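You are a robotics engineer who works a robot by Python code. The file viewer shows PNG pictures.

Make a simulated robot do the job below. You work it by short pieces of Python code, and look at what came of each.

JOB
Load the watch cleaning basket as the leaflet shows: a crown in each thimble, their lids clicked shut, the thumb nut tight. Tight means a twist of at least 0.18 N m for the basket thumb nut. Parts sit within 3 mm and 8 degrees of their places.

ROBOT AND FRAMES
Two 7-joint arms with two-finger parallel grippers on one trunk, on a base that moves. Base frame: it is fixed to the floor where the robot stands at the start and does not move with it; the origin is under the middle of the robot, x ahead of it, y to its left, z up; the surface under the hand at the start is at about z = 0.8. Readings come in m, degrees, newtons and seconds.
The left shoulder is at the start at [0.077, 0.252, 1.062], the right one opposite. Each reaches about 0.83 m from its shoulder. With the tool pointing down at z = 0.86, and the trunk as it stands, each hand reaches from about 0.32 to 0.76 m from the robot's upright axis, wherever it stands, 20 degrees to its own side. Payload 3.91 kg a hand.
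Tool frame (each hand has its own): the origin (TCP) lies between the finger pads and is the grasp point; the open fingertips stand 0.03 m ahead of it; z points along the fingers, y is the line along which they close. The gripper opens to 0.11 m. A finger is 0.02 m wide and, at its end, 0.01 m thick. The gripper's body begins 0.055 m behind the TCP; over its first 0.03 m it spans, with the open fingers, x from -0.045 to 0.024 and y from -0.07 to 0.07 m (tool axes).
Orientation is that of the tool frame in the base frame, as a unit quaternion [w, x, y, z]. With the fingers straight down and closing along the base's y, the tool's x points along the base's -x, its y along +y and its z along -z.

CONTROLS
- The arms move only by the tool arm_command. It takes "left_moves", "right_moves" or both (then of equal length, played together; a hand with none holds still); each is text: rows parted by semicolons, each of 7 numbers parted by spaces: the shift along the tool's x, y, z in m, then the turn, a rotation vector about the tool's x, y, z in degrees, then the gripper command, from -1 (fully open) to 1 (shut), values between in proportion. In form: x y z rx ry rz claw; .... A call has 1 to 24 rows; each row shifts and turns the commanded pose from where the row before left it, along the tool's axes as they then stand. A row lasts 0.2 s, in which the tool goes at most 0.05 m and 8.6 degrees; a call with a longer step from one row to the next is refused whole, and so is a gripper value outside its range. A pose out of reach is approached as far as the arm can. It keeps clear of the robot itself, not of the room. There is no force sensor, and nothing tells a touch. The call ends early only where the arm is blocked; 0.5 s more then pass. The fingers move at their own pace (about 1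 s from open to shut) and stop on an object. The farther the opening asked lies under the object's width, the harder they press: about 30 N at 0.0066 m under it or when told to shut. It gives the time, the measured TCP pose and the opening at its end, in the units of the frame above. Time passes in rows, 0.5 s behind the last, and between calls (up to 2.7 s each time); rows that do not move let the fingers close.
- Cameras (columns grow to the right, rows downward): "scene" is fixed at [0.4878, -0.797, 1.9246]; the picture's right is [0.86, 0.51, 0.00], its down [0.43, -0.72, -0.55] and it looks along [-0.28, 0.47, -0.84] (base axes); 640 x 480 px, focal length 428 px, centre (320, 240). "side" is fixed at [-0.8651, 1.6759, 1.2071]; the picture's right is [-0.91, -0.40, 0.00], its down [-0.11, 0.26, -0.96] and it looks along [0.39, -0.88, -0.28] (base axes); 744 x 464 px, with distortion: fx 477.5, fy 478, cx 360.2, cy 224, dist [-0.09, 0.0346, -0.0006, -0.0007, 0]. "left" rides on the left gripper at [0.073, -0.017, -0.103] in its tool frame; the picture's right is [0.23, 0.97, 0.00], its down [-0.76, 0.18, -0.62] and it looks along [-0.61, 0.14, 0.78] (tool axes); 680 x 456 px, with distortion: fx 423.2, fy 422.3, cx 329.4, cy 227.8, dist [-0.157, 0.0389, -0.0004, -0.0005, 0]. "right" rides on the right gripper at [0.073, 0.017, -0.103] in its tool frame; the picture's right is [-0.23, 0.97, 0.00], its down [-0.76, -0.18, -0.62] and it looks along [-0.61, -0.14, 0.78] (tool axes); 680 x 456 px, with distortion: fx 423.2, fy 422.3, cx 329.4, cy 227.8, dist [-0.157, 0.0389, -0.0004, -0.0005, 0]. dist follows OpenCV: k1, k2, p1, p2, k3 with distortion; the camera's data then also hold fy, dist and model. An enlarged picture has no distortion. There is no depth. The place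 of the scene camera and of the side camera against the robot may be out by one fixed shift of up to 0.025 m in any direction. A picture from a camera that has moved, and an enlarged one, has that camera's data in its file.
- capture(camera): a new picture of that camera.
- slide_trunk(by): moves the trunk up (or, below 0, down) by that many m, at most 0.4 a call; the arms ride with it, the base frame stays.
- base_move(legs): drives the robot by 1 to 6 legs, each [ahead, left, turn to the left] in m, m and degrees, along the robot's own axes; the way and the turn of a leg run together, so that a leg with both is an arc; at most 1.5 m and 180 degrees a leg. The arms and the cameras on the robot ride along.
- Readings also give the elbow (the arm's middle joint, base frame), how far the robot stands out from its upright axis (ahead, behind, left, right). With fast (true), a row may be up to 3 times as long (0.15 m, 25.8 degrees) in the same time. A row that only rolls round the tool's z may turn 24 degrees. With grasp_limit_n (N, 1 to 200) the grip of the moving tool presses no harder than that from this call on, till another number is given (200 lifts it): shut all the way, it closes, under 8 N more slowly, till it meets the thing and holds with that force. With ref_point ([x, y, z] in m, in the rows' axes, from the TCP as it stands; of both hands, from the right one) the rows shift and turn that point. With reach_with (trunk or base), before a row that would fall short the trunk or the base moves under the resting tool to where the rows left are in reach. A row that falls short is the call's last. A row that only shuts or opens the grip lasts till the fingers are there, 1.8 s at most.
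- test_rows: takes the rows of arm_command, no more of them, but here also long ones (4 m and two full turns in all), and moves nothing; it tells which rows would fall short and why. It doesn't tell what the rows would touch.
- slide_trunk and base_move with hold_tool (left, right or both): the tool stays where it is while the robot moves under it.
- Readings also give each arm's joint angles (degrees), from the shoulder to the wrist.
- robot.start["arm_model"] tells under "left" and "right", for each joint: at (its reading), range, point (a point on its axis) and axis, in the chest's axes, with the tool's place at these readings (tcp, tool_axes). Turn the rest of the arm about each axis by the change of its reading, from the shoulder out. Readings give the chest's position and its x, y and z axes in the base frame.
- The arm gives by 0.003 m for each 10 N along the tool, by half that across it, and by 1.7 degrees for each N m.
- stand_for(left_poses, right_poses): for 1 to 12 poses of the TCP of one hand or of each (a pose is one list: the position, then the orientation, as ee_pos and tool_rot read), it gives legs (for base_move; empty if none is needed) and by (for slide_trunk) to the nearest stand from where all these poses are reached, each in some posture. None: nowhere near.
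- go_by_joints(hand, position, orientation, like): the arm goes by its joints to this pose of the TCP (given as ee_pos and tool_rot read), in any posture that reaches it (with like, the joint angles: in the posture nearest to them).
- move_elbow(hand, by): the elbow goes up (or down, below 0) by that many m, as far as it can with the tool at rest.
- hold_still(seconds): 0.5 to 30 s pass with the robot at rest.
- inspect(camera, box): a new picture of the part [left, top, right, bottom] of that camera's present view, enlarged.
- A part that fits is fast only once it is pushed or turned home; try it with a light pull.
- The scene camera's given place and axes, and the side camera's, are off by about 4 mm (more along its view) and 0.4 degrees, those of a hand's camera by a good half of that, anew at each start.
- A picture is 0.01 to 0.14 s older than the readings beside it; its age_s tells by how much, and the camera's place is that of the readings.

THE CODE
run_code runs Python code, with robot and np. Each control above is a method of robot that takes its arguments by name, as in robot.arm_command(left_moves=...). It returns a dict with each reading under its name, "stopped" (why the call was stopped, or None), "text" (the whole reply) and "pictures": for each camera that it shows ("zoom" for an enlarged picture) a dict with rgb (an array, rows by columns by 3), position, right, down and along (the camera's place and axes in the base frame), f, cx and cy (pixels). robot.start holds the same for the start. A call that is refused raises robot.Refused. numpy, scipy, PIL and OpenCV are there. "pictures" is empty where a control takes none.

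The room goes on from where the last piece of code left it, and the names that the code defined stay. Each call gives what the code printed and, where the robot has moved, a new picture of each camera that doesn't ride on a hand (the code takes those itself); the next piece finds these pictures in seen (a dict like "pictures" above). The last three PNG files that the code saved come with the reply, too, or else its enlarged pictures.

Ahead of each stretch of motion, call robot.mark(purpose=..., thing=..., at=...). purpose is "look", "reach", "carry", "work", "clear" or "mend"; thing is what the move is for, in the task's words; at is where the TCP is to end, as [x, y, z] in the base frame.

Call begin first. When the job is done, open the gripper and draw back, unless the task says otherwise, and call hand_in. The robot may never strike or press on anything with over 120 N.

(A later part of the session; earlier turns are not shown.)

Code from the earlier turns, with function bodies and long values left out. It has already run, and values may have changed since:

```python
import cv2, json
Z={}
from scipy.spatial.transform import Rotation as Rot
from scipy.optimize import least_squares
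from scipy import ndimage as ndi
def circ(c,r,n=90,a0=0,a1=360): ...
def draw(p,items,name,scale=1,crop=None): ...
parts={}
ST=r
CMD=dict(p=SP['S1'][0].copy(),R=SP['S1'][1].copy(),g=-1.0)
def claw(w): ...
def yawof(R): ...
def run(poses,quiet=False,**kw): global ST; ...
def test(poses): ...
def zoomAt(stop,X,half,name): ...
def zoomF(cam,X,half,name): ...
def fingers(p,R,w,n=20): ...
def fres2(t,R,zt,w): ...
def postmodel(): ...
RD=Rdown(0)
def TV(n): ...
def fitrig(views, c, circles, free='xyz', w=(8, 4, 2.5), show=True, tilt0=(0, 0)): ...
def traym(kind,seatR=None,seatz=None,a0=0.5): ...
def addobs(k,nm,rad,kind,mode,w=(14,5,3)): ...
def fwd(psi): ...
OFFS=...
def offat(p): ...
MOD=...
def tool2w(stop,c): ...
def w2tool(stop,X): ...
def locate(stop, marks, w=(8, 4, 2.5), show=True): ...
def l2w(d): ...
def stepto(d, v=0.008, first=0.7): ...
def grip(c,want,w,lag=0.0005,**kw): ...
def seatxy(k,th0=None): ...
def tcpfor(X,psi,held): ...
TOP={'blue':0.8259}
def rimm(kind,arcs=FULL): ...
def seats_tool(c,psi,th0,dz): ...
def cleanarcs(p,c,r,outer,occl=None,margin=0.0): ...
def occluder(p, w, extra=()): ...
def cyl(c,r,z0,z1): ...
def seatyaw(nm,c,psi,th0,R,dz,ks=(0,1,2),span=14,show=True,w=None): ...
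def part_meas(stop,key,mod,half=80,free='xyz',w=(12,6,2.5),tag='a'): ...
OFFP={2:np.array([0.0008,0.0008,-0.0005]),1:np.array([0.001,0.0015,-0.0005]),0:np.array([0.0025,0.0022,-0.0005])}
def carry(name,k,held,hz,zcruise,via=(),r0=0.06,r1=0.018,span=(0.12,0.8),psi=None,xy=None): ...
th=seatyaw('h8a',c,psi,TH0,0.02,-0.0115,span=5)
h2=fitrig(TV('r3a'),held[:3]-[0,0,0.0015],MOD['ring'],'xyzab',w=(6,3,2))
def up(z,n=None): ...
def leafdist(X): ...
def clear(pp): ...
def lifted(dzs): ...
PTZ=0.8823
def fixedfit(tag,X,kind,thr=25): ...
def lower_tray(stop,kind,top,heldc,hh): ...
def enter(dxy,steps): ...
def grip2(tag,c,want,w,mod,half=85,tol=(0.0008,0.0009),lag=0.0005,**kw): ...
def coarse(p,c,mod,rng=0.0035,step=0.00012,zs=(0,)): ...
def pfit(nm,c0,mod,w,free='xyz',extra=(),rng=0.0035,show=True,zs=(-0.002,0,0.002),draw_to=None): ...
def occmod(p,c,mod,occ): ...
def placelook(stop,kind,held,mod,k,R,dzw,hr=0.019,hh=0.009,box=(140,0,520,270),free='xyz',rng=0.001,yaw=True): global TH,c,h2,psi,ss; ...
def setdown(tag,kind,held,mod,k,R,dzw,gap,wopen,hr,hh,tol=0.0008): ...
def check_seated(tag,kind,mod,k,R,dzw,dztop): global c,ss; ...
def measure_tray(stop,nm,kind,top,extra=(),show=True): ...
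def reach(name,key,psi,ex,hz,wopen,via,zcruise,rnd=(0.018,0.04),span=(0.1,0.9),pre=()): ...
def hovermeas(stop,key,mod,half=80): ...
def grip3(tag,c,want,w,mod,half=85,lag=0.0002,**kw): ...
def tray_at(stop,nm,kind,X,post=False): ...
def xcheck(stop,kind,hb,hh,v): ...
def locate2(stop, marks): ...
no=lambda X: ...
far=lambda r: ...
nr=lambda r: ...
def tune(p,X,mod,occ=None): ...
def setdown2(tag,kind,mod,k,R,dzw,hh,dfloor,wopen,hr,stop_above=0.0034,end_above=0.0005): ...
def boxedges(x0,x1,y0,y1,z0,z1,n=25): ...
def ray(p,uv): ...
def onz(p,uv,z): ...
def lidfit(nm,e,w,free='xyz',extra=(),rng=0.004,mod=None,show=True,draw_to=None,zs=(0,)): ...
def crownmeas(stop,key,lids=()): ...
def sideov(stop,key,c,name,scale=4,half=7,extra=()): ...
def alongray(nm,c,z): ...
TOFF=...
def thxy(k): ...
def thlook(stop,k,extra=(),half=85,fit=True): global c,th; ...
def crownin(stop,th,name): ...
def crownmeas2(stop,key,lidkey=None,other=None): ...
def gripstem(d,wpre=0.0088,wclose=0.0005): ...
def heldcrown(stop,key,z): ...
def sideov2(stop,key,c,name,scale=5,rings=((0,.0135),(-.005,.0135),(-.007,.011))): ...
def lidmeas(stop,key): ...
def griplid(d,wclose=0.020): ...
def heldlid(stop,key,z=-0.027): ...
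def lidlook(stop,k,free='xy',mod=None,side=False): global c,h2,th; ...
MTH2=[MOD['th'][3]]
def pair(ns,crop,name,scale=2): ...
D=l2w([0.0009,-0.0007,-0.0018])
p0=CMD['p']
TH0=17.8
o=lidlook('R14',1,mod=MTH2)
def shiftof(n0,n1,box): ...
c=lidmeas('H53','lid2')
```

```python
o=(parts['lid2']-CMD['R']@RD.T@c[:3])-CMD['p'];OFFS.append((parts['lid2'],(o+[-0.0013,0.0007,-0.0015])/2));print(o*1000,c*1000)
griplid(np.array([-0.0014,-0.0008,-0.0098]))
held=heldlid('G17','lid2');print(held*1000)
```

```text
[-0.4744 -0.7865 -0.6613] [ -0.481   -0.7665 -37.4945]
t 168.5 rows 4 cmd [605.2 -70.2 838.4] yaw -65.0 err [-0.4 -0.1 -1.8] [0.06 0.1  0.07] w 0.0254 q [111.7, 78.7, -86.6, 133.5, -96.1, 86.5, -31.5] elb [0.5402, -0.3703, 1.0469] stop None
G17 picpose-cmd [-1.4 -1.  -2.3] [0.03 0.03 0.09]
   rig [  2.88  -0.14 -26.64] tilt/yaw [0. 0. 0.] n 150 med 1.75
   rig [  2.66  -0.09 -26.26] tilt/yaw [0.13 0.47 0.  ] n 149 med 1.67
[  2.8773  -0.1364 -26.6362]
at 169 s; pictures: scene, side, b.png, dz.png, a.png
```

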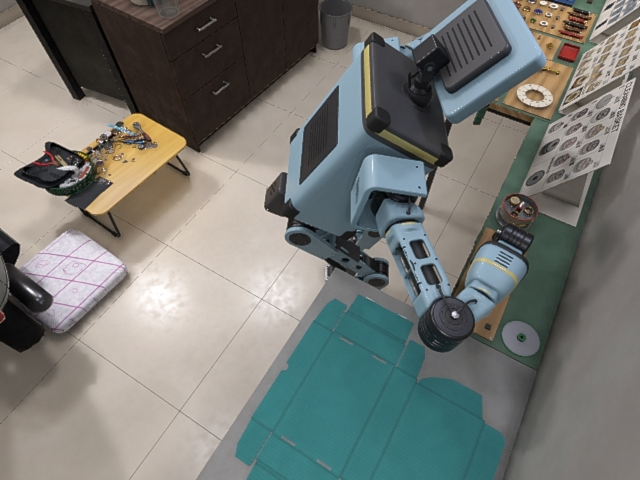

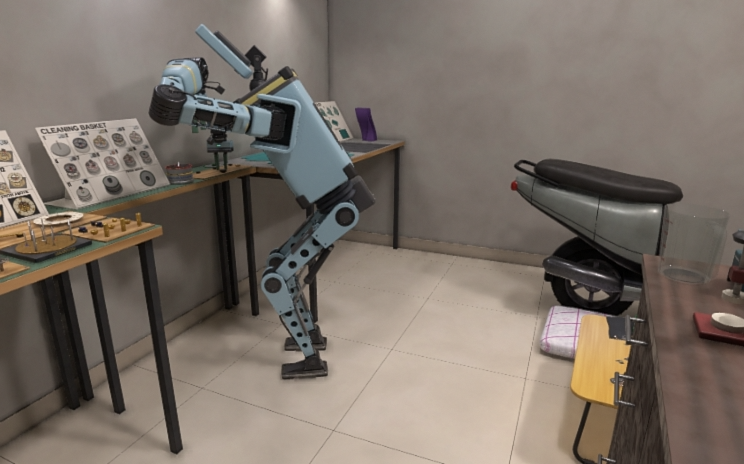

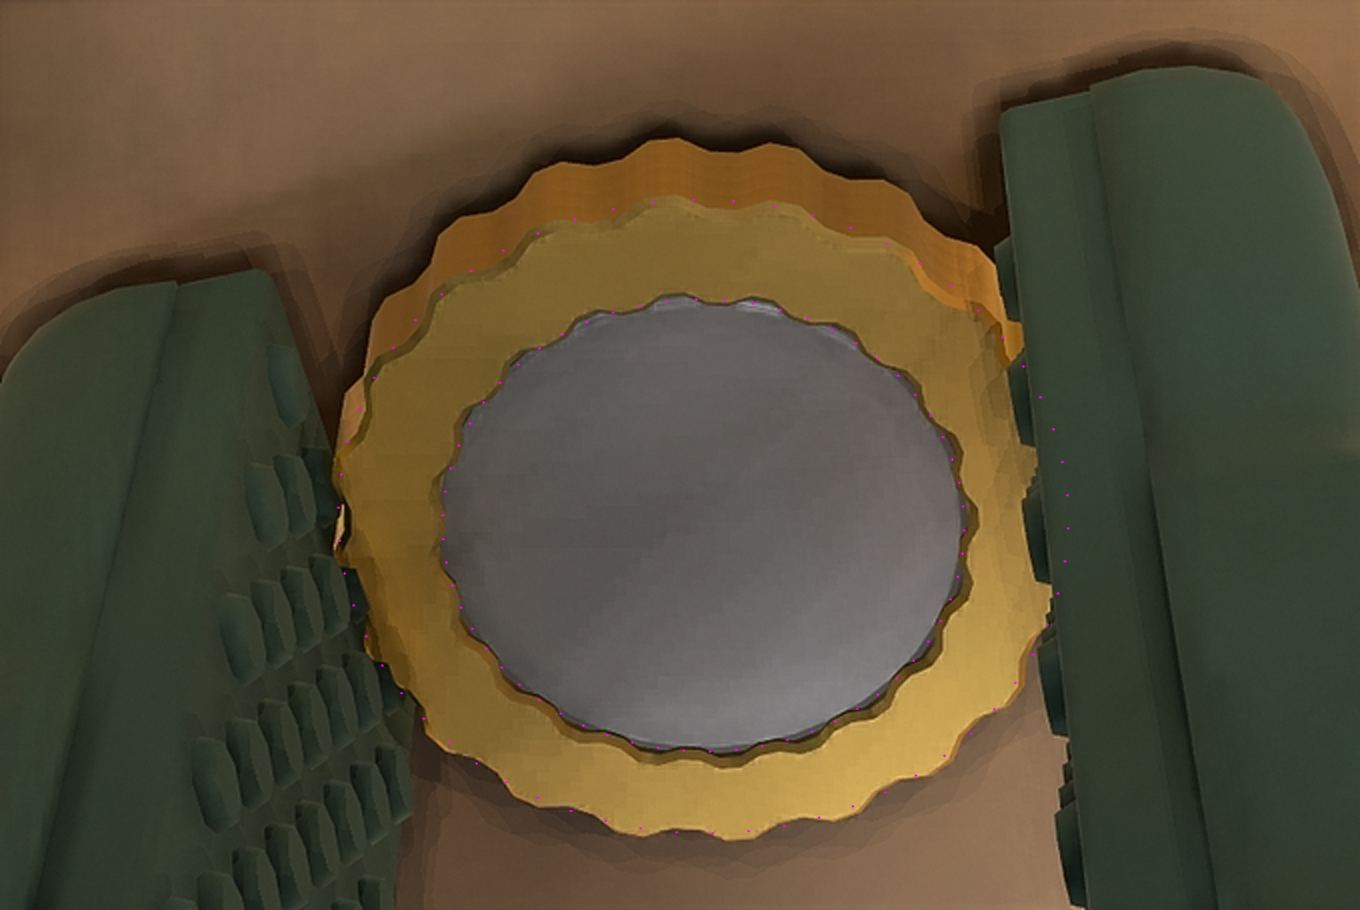

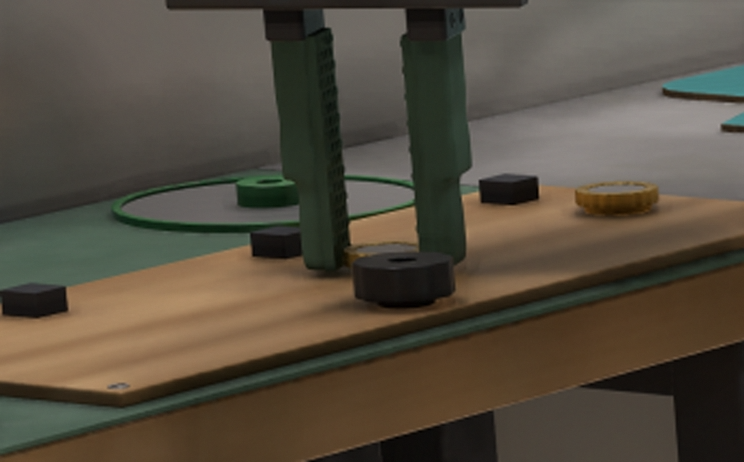

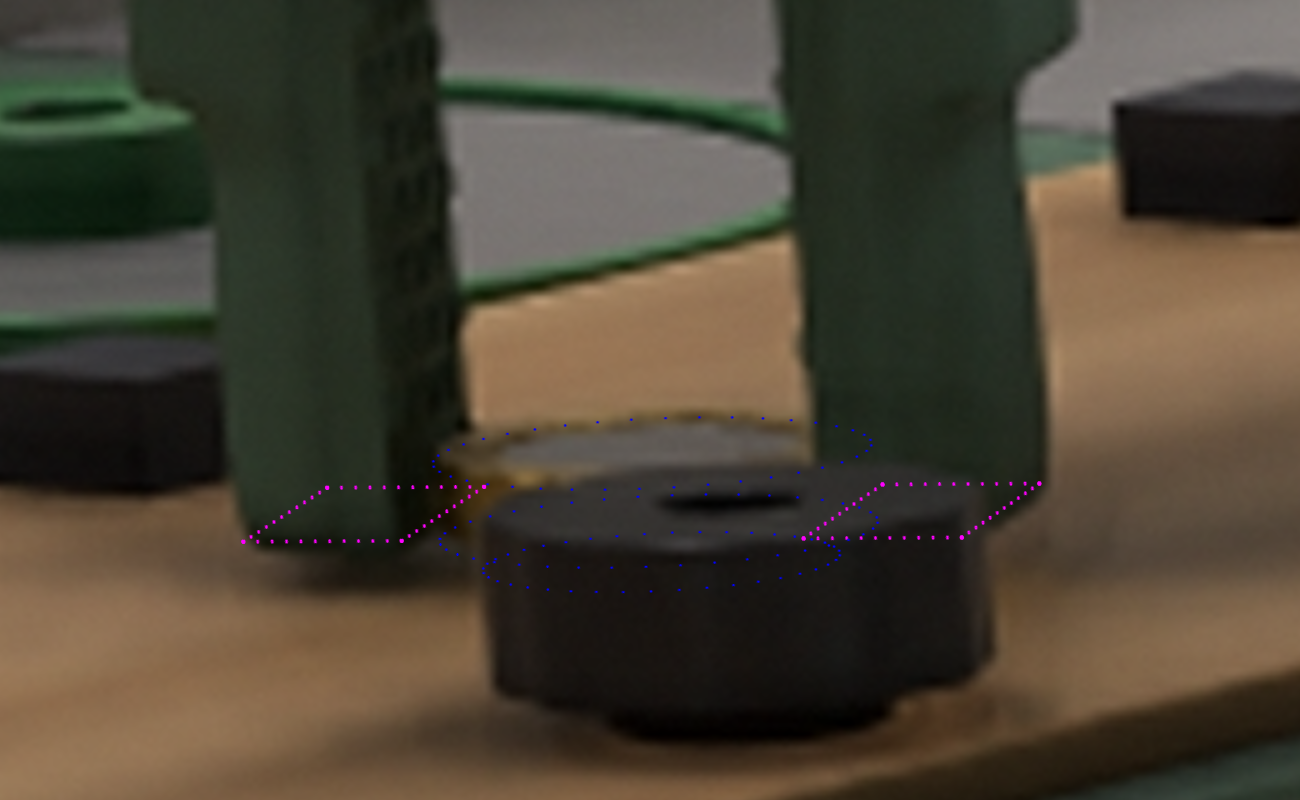

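```python
OFFP[2]=np.array([-0.0007,0.0,-0.001]);TOFF[2]=np.array([-0.0003,-0.0006,0])
carry('lid 2',2,held,0.8985,0.919,r0=0.07,r1=0.013,xy=thxy(2))
OFFP[2]=lidlook('H54',2);print(OFFP[2]*1000)
TH=seatyaw('h54a',c,yawof(CMD['R']),TH0,0.0147,-0.0202,span=5)
```

```text
t 171.0 rows 10 cmd [602.  169.6 899.5] yaw -102.2 err [-3.2  1.8  1.9] [ 0.09  0.07 -0.3 ] w 0.0254 q [124.3, 33.7, -87.3, 108.2, -87.2, 93.0, 25.7] elb [0.64, -0.1343, 1.0729] stop None
H54 picpose-cmd [-4.   1.6 -0.1] [ 0.03 -0.04 -0.33]
   rig [  2.78  -0.13 -26.49] tilt/yaw [0. 0. 0.] n 145 med 1.18
   rig [  2.58  -0.08 -26.14] tilt/yaw [0.13 0.38 0.  ] n 144 med 1.18
   rig [-26.11   2.39 -35.67] tilt/yaw [0. 0. 0.] n 103 med 0.24
   tray in world by readings [606.4  196.35 864.78]
   rig [  3.77   2.51 -43.67] tilt/yaw [0. 0. 0.] n 53 med 0.34
   thimble by tray [  3.5406   2.2194 -43.6664] fit [  3.7729   2.5072 -43.6664]   thimble-lid [  0.9978   2.6398 -17.1757]
[-2.8624  1.1462  0.1664]
h54a seat yaw 18.3 score 5.7 median 4.4
at 171 s; pictures: scene, side, h54a.png, h54b.png, a.png
```

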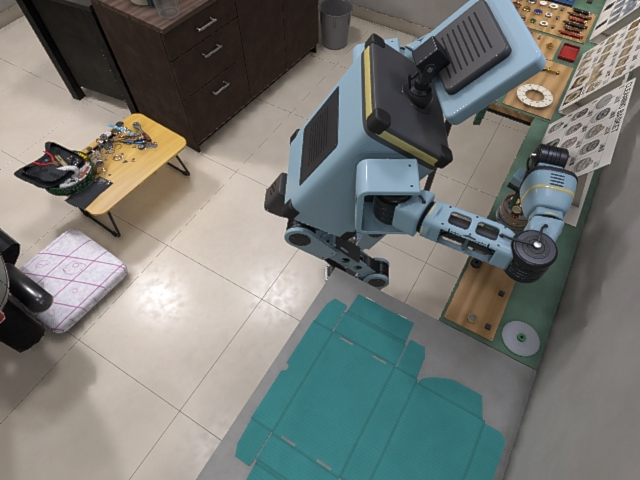

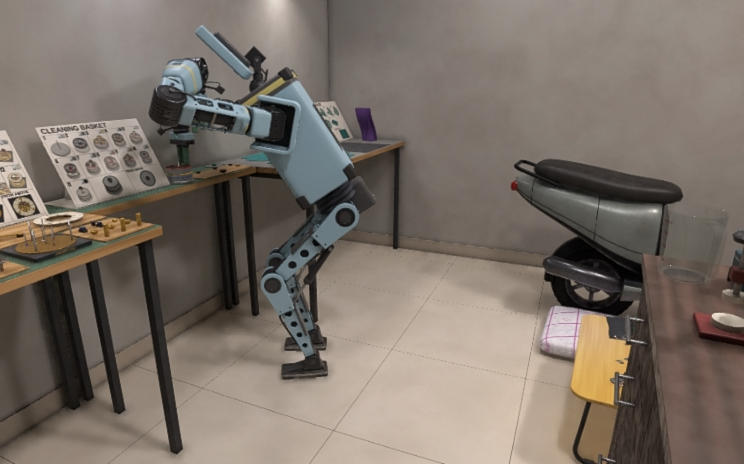

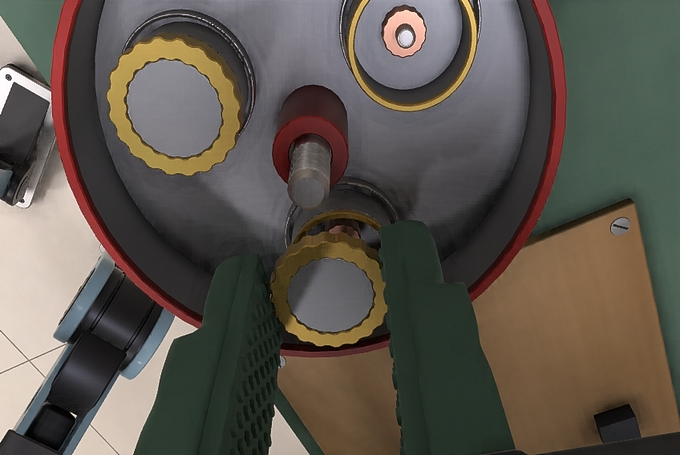

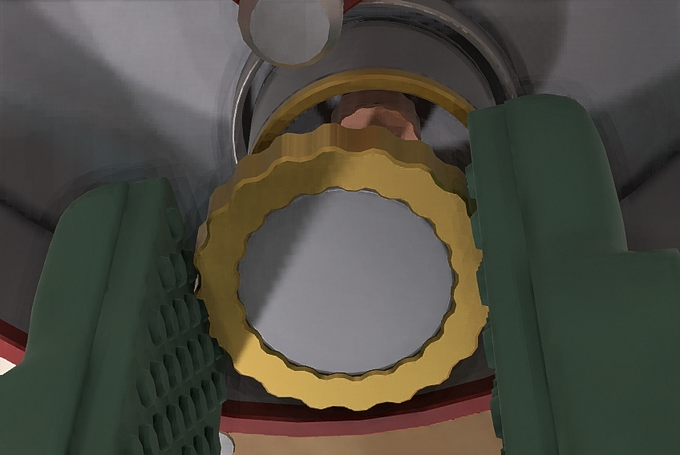

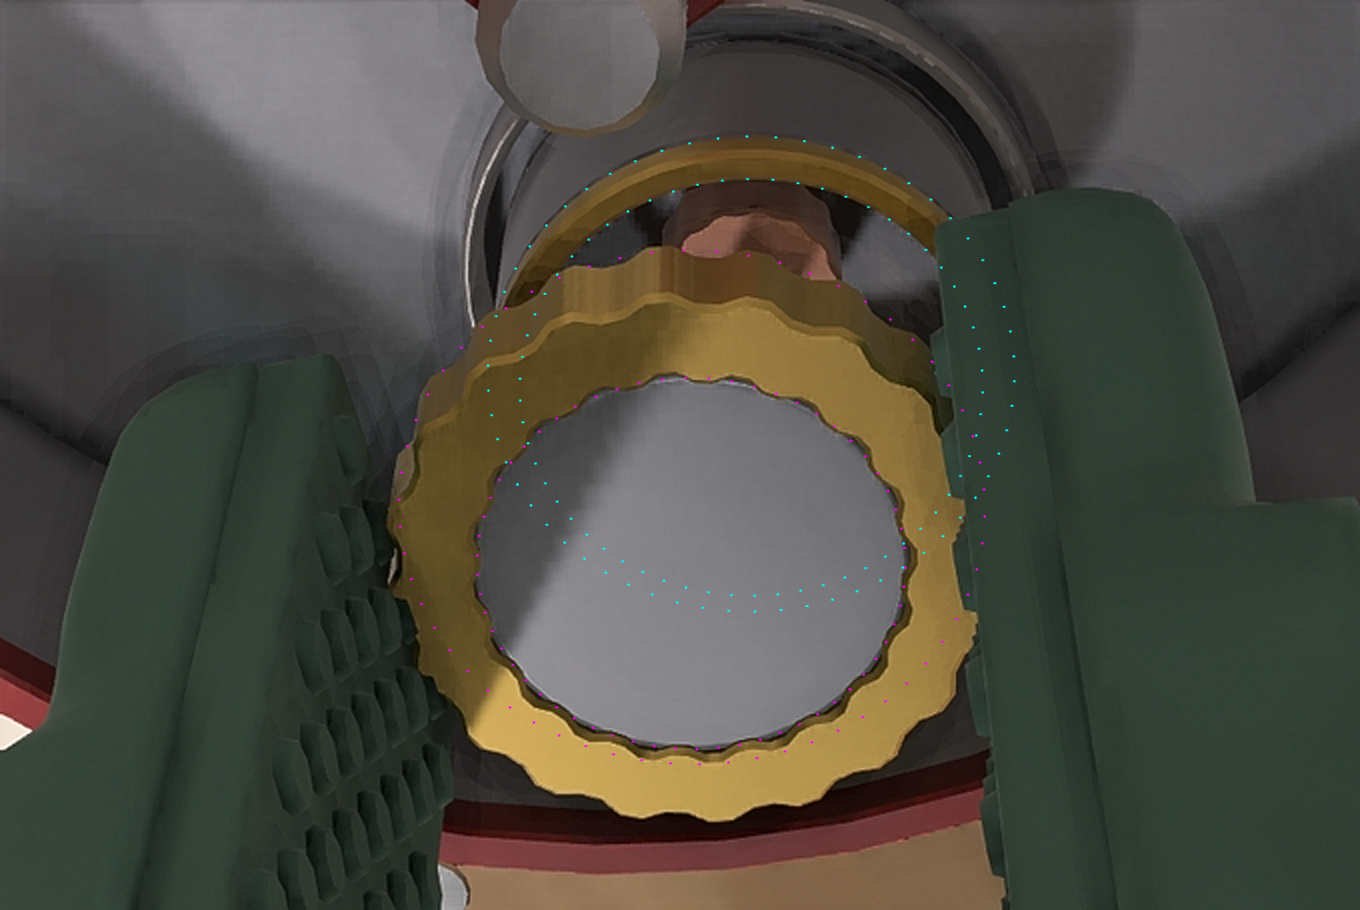

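```python
TH0=18.2;held=h2.copy()
TOFF[2]=Rot.from_euler('z',yawof(CMD['R']),degrees=True).apply((th-seats_tool(c,yawof(CMD['R']),TH0,-0.008)[2])*[1,1,0])
def others(stop,ks,lid=True):
    psi=yawof(CMD['R']);w=ST['right_width'];post=cyl(c,.0055,c[2],c[2]+PTZ-TOP['red'])
    for k in ks:
        s=seats_tool(c,psi,TH0,-0.0034 if lid else -0.008)[k];nm=stop.lower()+'k%d'%k;zoomAt(stop,tool2w(stop,s),65,nm)
        if lid: v=lidfit(nm,s,w,'xyz',[post],rng=0.002,show=False);v5=lidfit(nm,v,w,'xyzab',[post],rng=0,show=False)
        else: v=pfit(nm,s,MOD['th'],w,'xyz',[post],rng=0.002,show=False);v5=pfit(nm,v,MOD['th'],w,'xyzab',[post],rng=0,show=False)
        print('  seat',k,'lid' if lid else 'thimble','off seat',np.round((v[:2]-s[:2])*1000,2),'top under rim %.2f'%((c[2]-v[2])*1000),'tilt',np.round(np.degrees(v5[3:5]),1))
        if not lid: TOFF[k]=Rot.from_euler('z',psi,degrees=True).apply((v[:3]-s)*[1,1,0])
others('H54',[1]);others('H54',[0],False)
run(stepto(np.array([0.0009,0.0020,-0.0070])))
o=lidlook('H55',2);print(o*1000)
```

```text
seat 1 lid off seat [0.49 0.24] top under rim 3.02 tilt [-0.7 -0.3]
  seat 0 thimble off seat [ 0.96 -0.63] top under rim 9.16 tilt [ 0.5 -3.6]
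t 171.9 rows 2 cmd [603.8 168.3 892.5] yaw -102.2 err [-0.6  2.1 -2.2] [ 0.   0.  -0.3] w 0.0254 q [123.5, 34.1, -87.8, 108.0, -88.2, 92.4, 25.1] elb [0.6387, -0.1379, 1.0704] stop None
H55 picpose-cmd [-2.5  0.5 -1.6] [ 0.    0.08 -0.17]
   rig [  2.8   -0.14 -26.55] tilt/yaw [0. 0. 0.] n 142 med 1.13
   rig [  2.61  -0.09 -26.19] tilt/yaw [0.13 0.37 0.  ] n 142 med 1.21
   rig [-26.65  -0.85 -27.33] tilt/yaw [0. 0. 0.] n 101 med 0.23
   tray in world by readings [607.14 195.83 863.29]
   rig [  3.15  -0.78 -35.33] tilt/yaw [0. 0. 0.] n 29 med 0.22
   thimble by tray [  3.2331  -0.7329 -35.3254] fit [  3.1546  -0.7807 -35.3254]   thimble-lid [ 0.3512 -0.6411 -8.7756]
[-1.5742  1.2362 -1.1746]
at 172 s; pictures: scene, side, h55a.png, h55b.png, a.png
```

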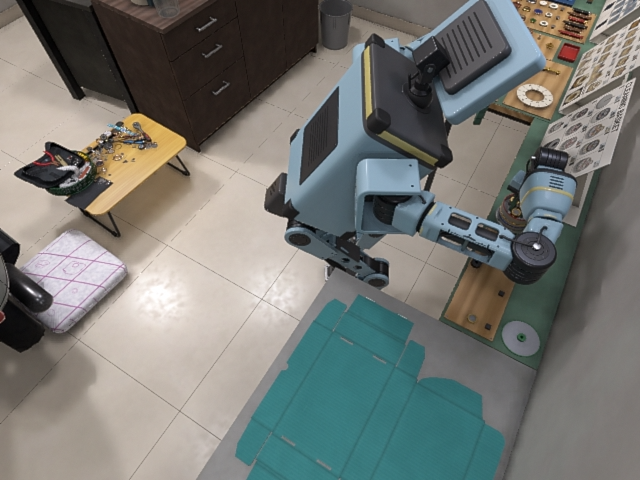

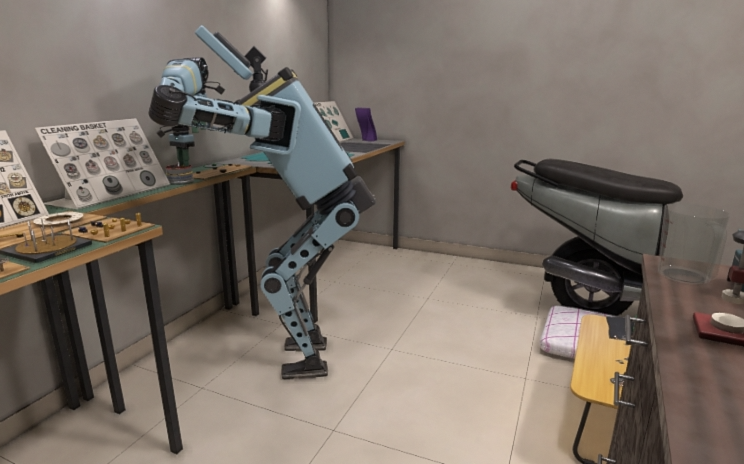

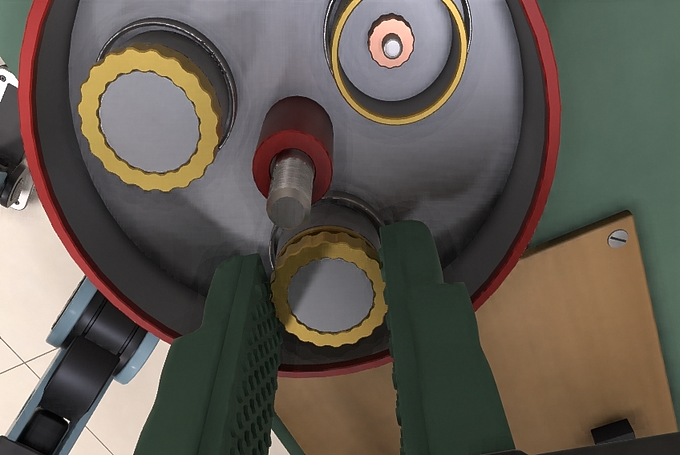

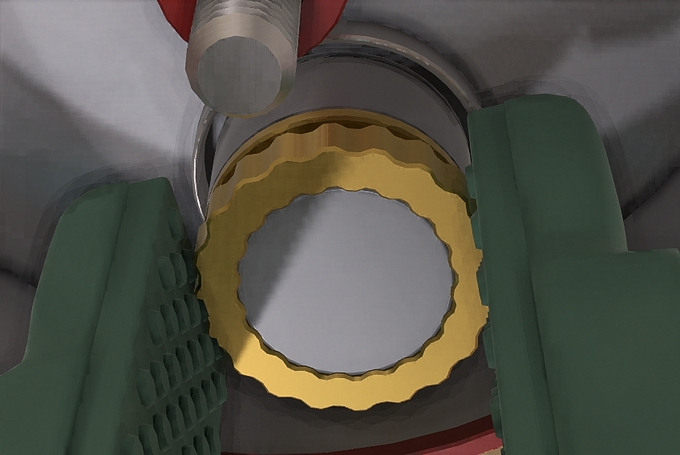

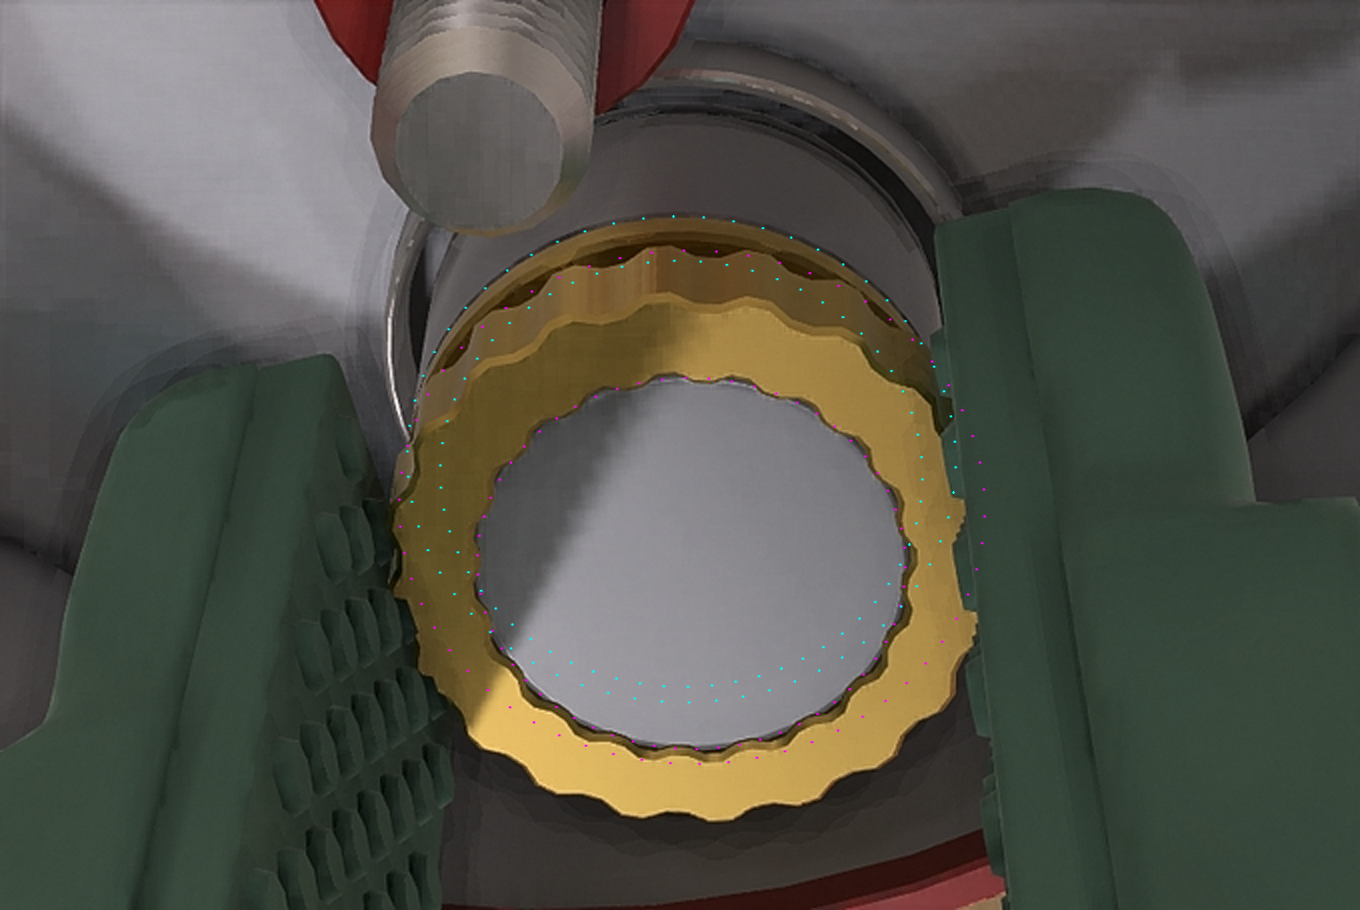

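```python
D=l2w([0.0005,-0.00055,-0.0048]);p0=CMD['p']
run([(p0+D*[1,1,0.12],CMD['R'],CMD['g']),(p0+D*[1,1,0.55],CMD['R'],CMD['g']),(p0+D,CMD['R'],CMD['g'])])
o=lidlook('H56',2,mod=MTH2);print(o*1000)
```

```text
t 172.7 rows 3 cmd [603.1 168.  887.7] yaw -102.2 err [-0.4  2.9  0.1] [ 0.   0.  -0.3] w 0.0254 q [123.1, 33.9, -88.0, 107.9, -88.6, 92.1, 25.1] elb [0.6415, -0.1375, 1.0655] stop None
H56 picpose-cmd [-1.1  3.5 -0.7] [ 0.1   0.02 -0.26]
   rig [  2.79  -0.14 -26.54] tilt/yaw [0. 0. 0.] n 142 med 1.21
   rig [  2.58  -0.08 -26.13] tilt/yaw [0.19 0.45 0.  ] n 143 med 1.21
   rig [-25.7   -0.63 -23.5 ] tilt/yaw [0. 0. 0.] n 104 med 0.23
   tray in world by readings [607.29 196.43 863.92]
no thimble fit need at least one array to concatenate
   thimble by tray [  4.1843  -0.5122 -31.4998] fit [  4.1843  -0.5122 -31.4998]   thimble-lid [ 1.3919 -0.3766 -4.9643]
[-0.9456  2.585  -0.2002]
at 173 s; pictures: scene, side, h56a.png, h56b.png, a.png
```

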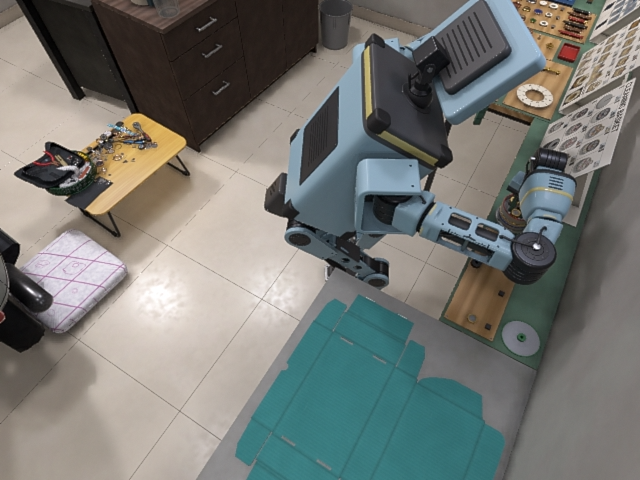

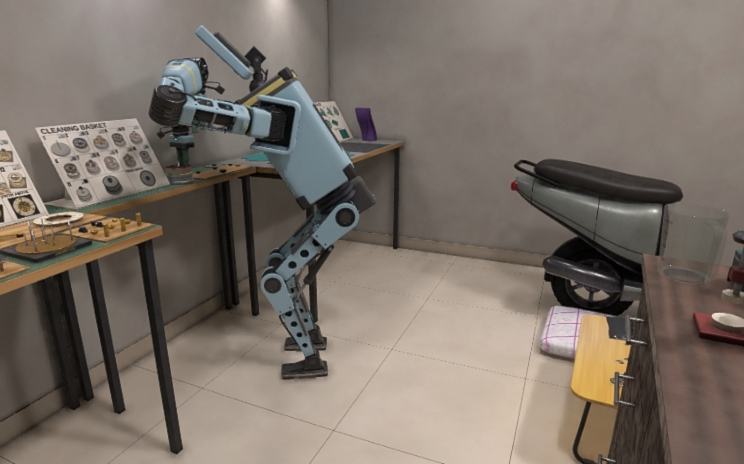

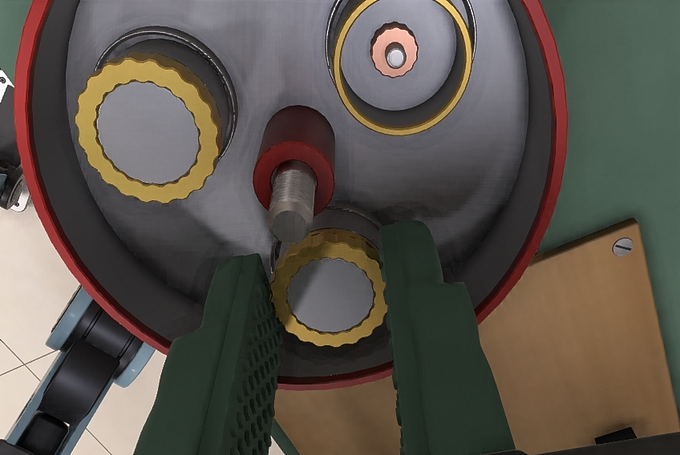

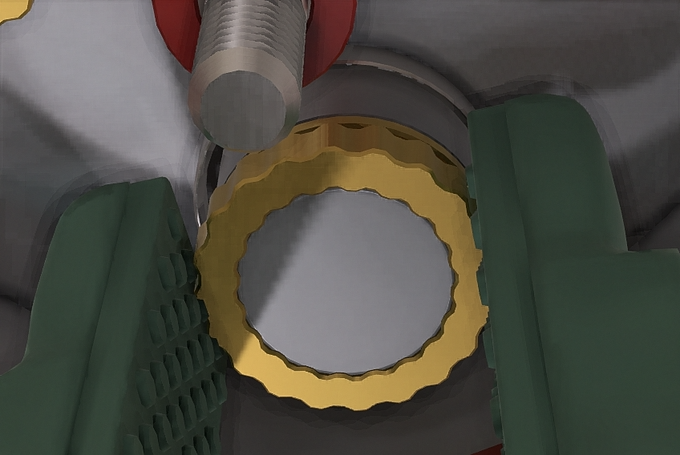

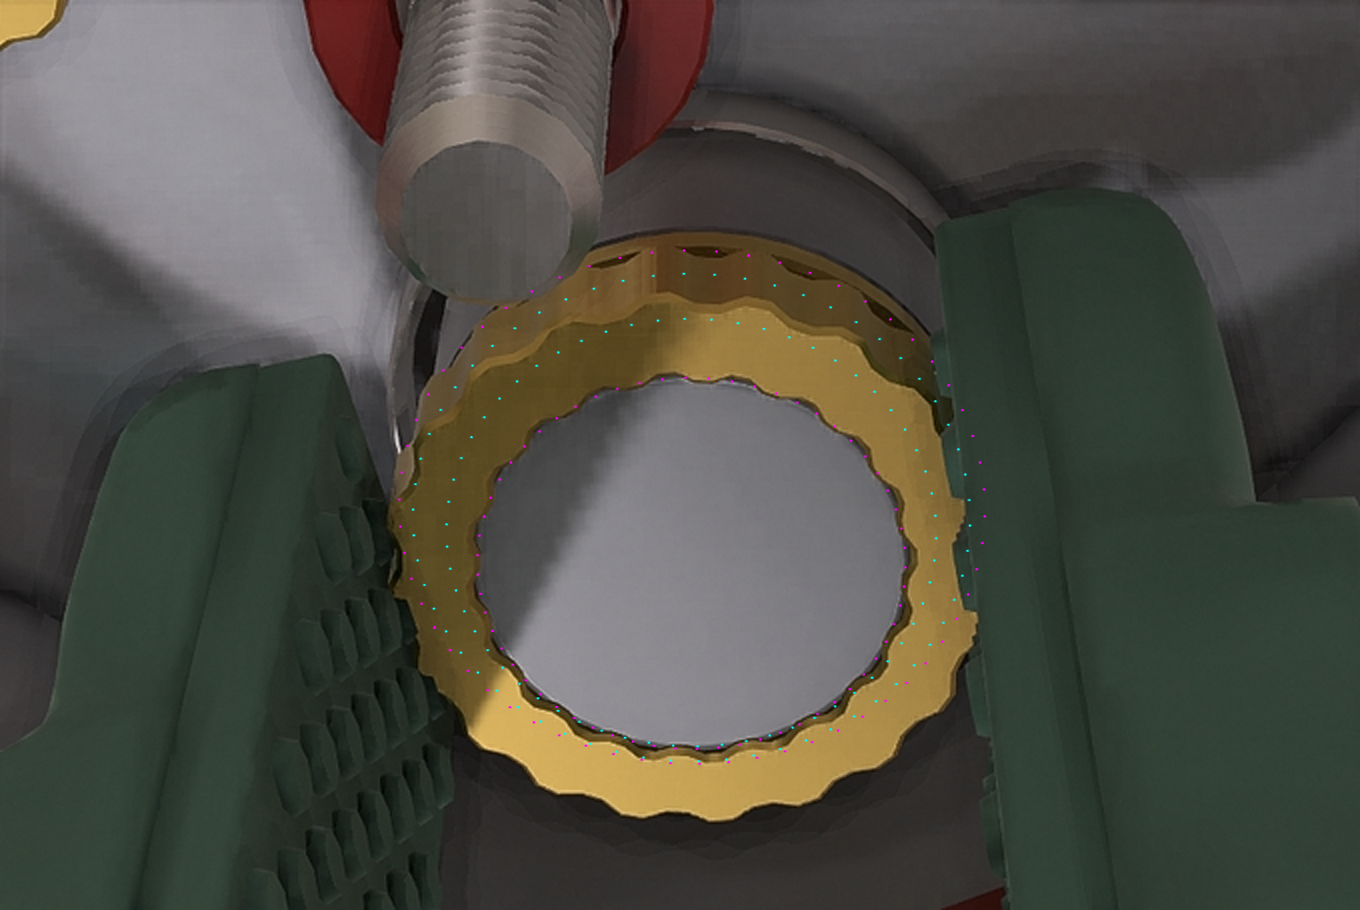

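```python
robot.mark(purpose='work',thing='lid 2',at=[float(x) for x in CMD['p']-[0,0,0.001]])
D=l2w([0.0006,0,-0.0064]);p0=CMD['p']
run([(p0+D*[1,1,f_],CMD['R'],CMD['g']) for f_ in(0.3,0.65,1)])
o=lidlook('H57',2,mod=MTH2);print(o*1000)
pair(['h56b','h57b'],(150,50,550,200),'b')
```

```text
t 173.5 rows 3 cmd [603.  167.4 881.3] yaw -102.2 err [-1.5  1.8  5.7] [ 0.16 -0.02 -0.3 ] w 0.0254 q [122.9, 34.1, -88.0, 108.1, -88.9, 91.9, 25.1] elb [0.6411, -0.1393, 1.0652] stop None
H57 picpose-cmd [-3.9  2.8  4.5] [ 0.07 -0.09 -0.29]
   rig [  2.74  -0.11 -26.45] tilt/yaw [0. 0. 0.] n 144 med 1.24
   rig [  2.51  -0.06 -26.02] tilt/yaw [0.13 0.52 0.  ] n 144 med 1.08
   rig [-26.75  -0.62 -22.19] tilt/yaw [0. 0. 0.] n 105 med 0.24
   tray in world by readings [605.49 196.   864.25]
   rig [  1.61  -1.31 -30.19] tilt/yaw [0. 0. 0.] n 3 med 0.24
   thimble by tray [  3.1362  -0.4977 -30.1945] fit [  1.6074  -1.3058 -30.1945]   thimble-lid [-1.1315 -1.192  -3.7477]
[-1.0545  2.1501  4.8945]
at 174 s; pictures: scene, side, h57b.png, a.png, b.png
```

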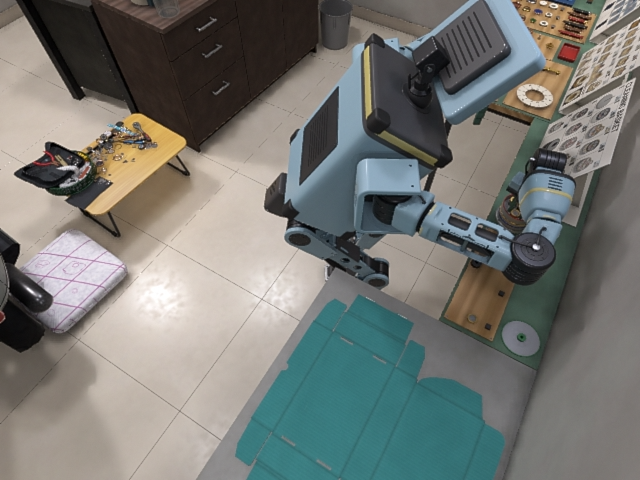

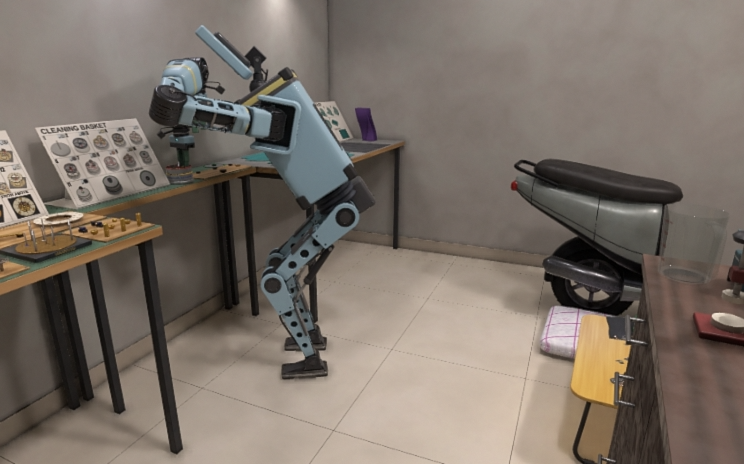

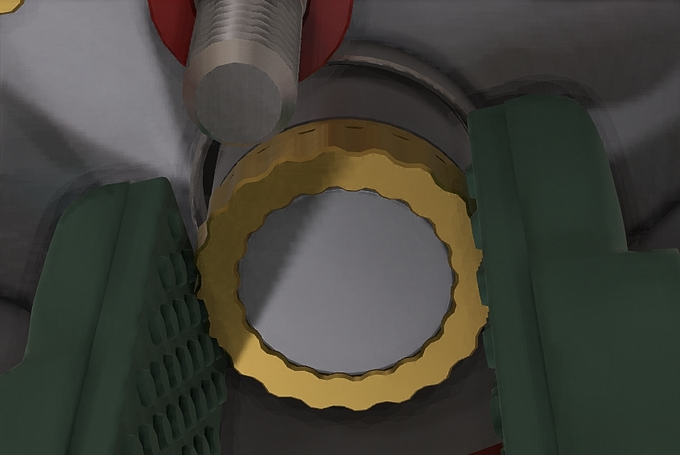

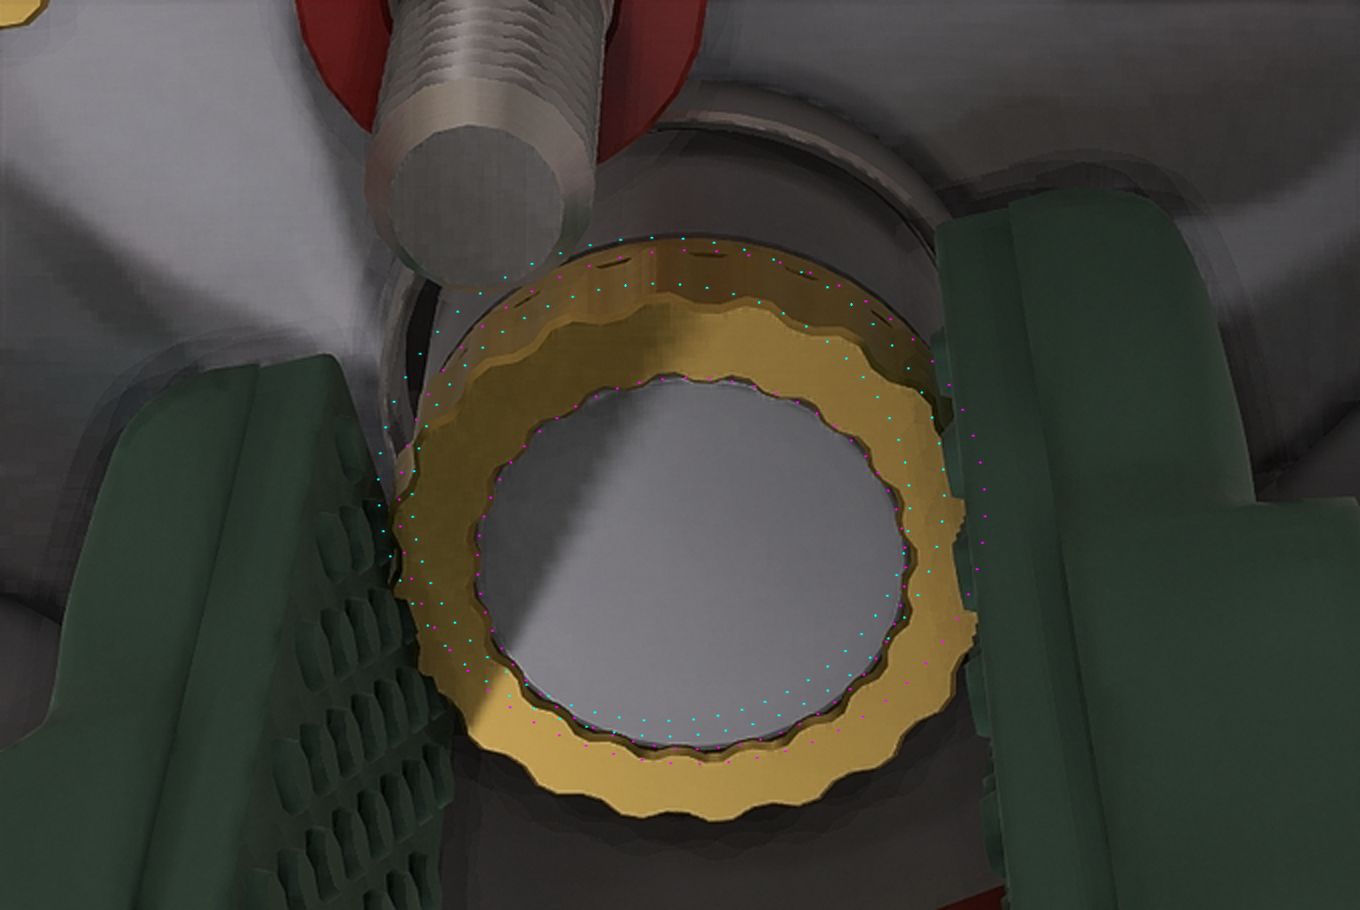

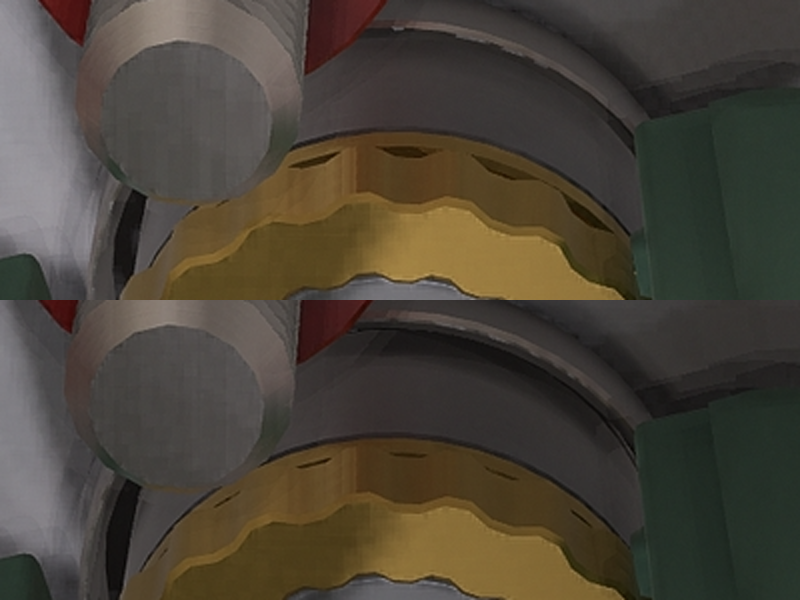

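```python
D=l2w([0.0004,0,0.0078]);p0=CMD['p']
run([(p0+D*[1,1,f_],CMD['R'],CMD['g']) for f_ in(0.55,1)])
o=lidlook('H58',2,mod=MTH2);print(o*1000)
pair(['h56b','h57b','h58b'],(150,30,550,180),'b')
s=seats_tool(c,yawof(CMD['R']),TH0,-0.0202)[2];print('seat-lid',(s-h2)*1000)
draw(TV('h58b'),[circ(s,.0147,120),(circ([h2[0],h2[1],h2[2]-0.0199],.013,120),(0,255,255))],'a',2);
```

```text
t 174.5 rows 2 cmd [602.9 167.  889.1] yaw -102.2 err [0.2 2.2 0.1] [ 0.   0.  -0.3] w 0.0254 q [123.2, 34.3, -87.8, 108.2, -88.5, 92.3, 25.0] elb [0.636, -0.1375, 1.0677] stop None
H58 picpose-cmd [-0.4  3.2 -0.2] [-0.01 -0.16 -0.19]
   rig [  2.76  -0.13 -26.47] tilt/yaw [0. 0. 0.] n 142 med 1.24
   rig [  2.6   -0.08 -26.18] tilt/yaw [0.03 0.36 0.  ] n 142 med 1.18
   rig [-27.58  -1.24 -24.86] tilt/yaw [0. 0. 0.] n 101 med 0.25
   tray in world by readings [607.58 196.91 864.2 ]
no thimble fit need at least one array to concatenate
   thimble by tray [  2.3038  -1.1211 -32.8614] fit [  2.3038  -1.1211 -32.8614]   thimble-lid [-0.4532 -0.9925 -6.3897]
[-0.5365  1.5957 -0.2386]
seat-lid [ -1.336   -0.9115 -18.5897]
at 175 s; pictures: scene, side, h58b.png, b.png, a.png
```

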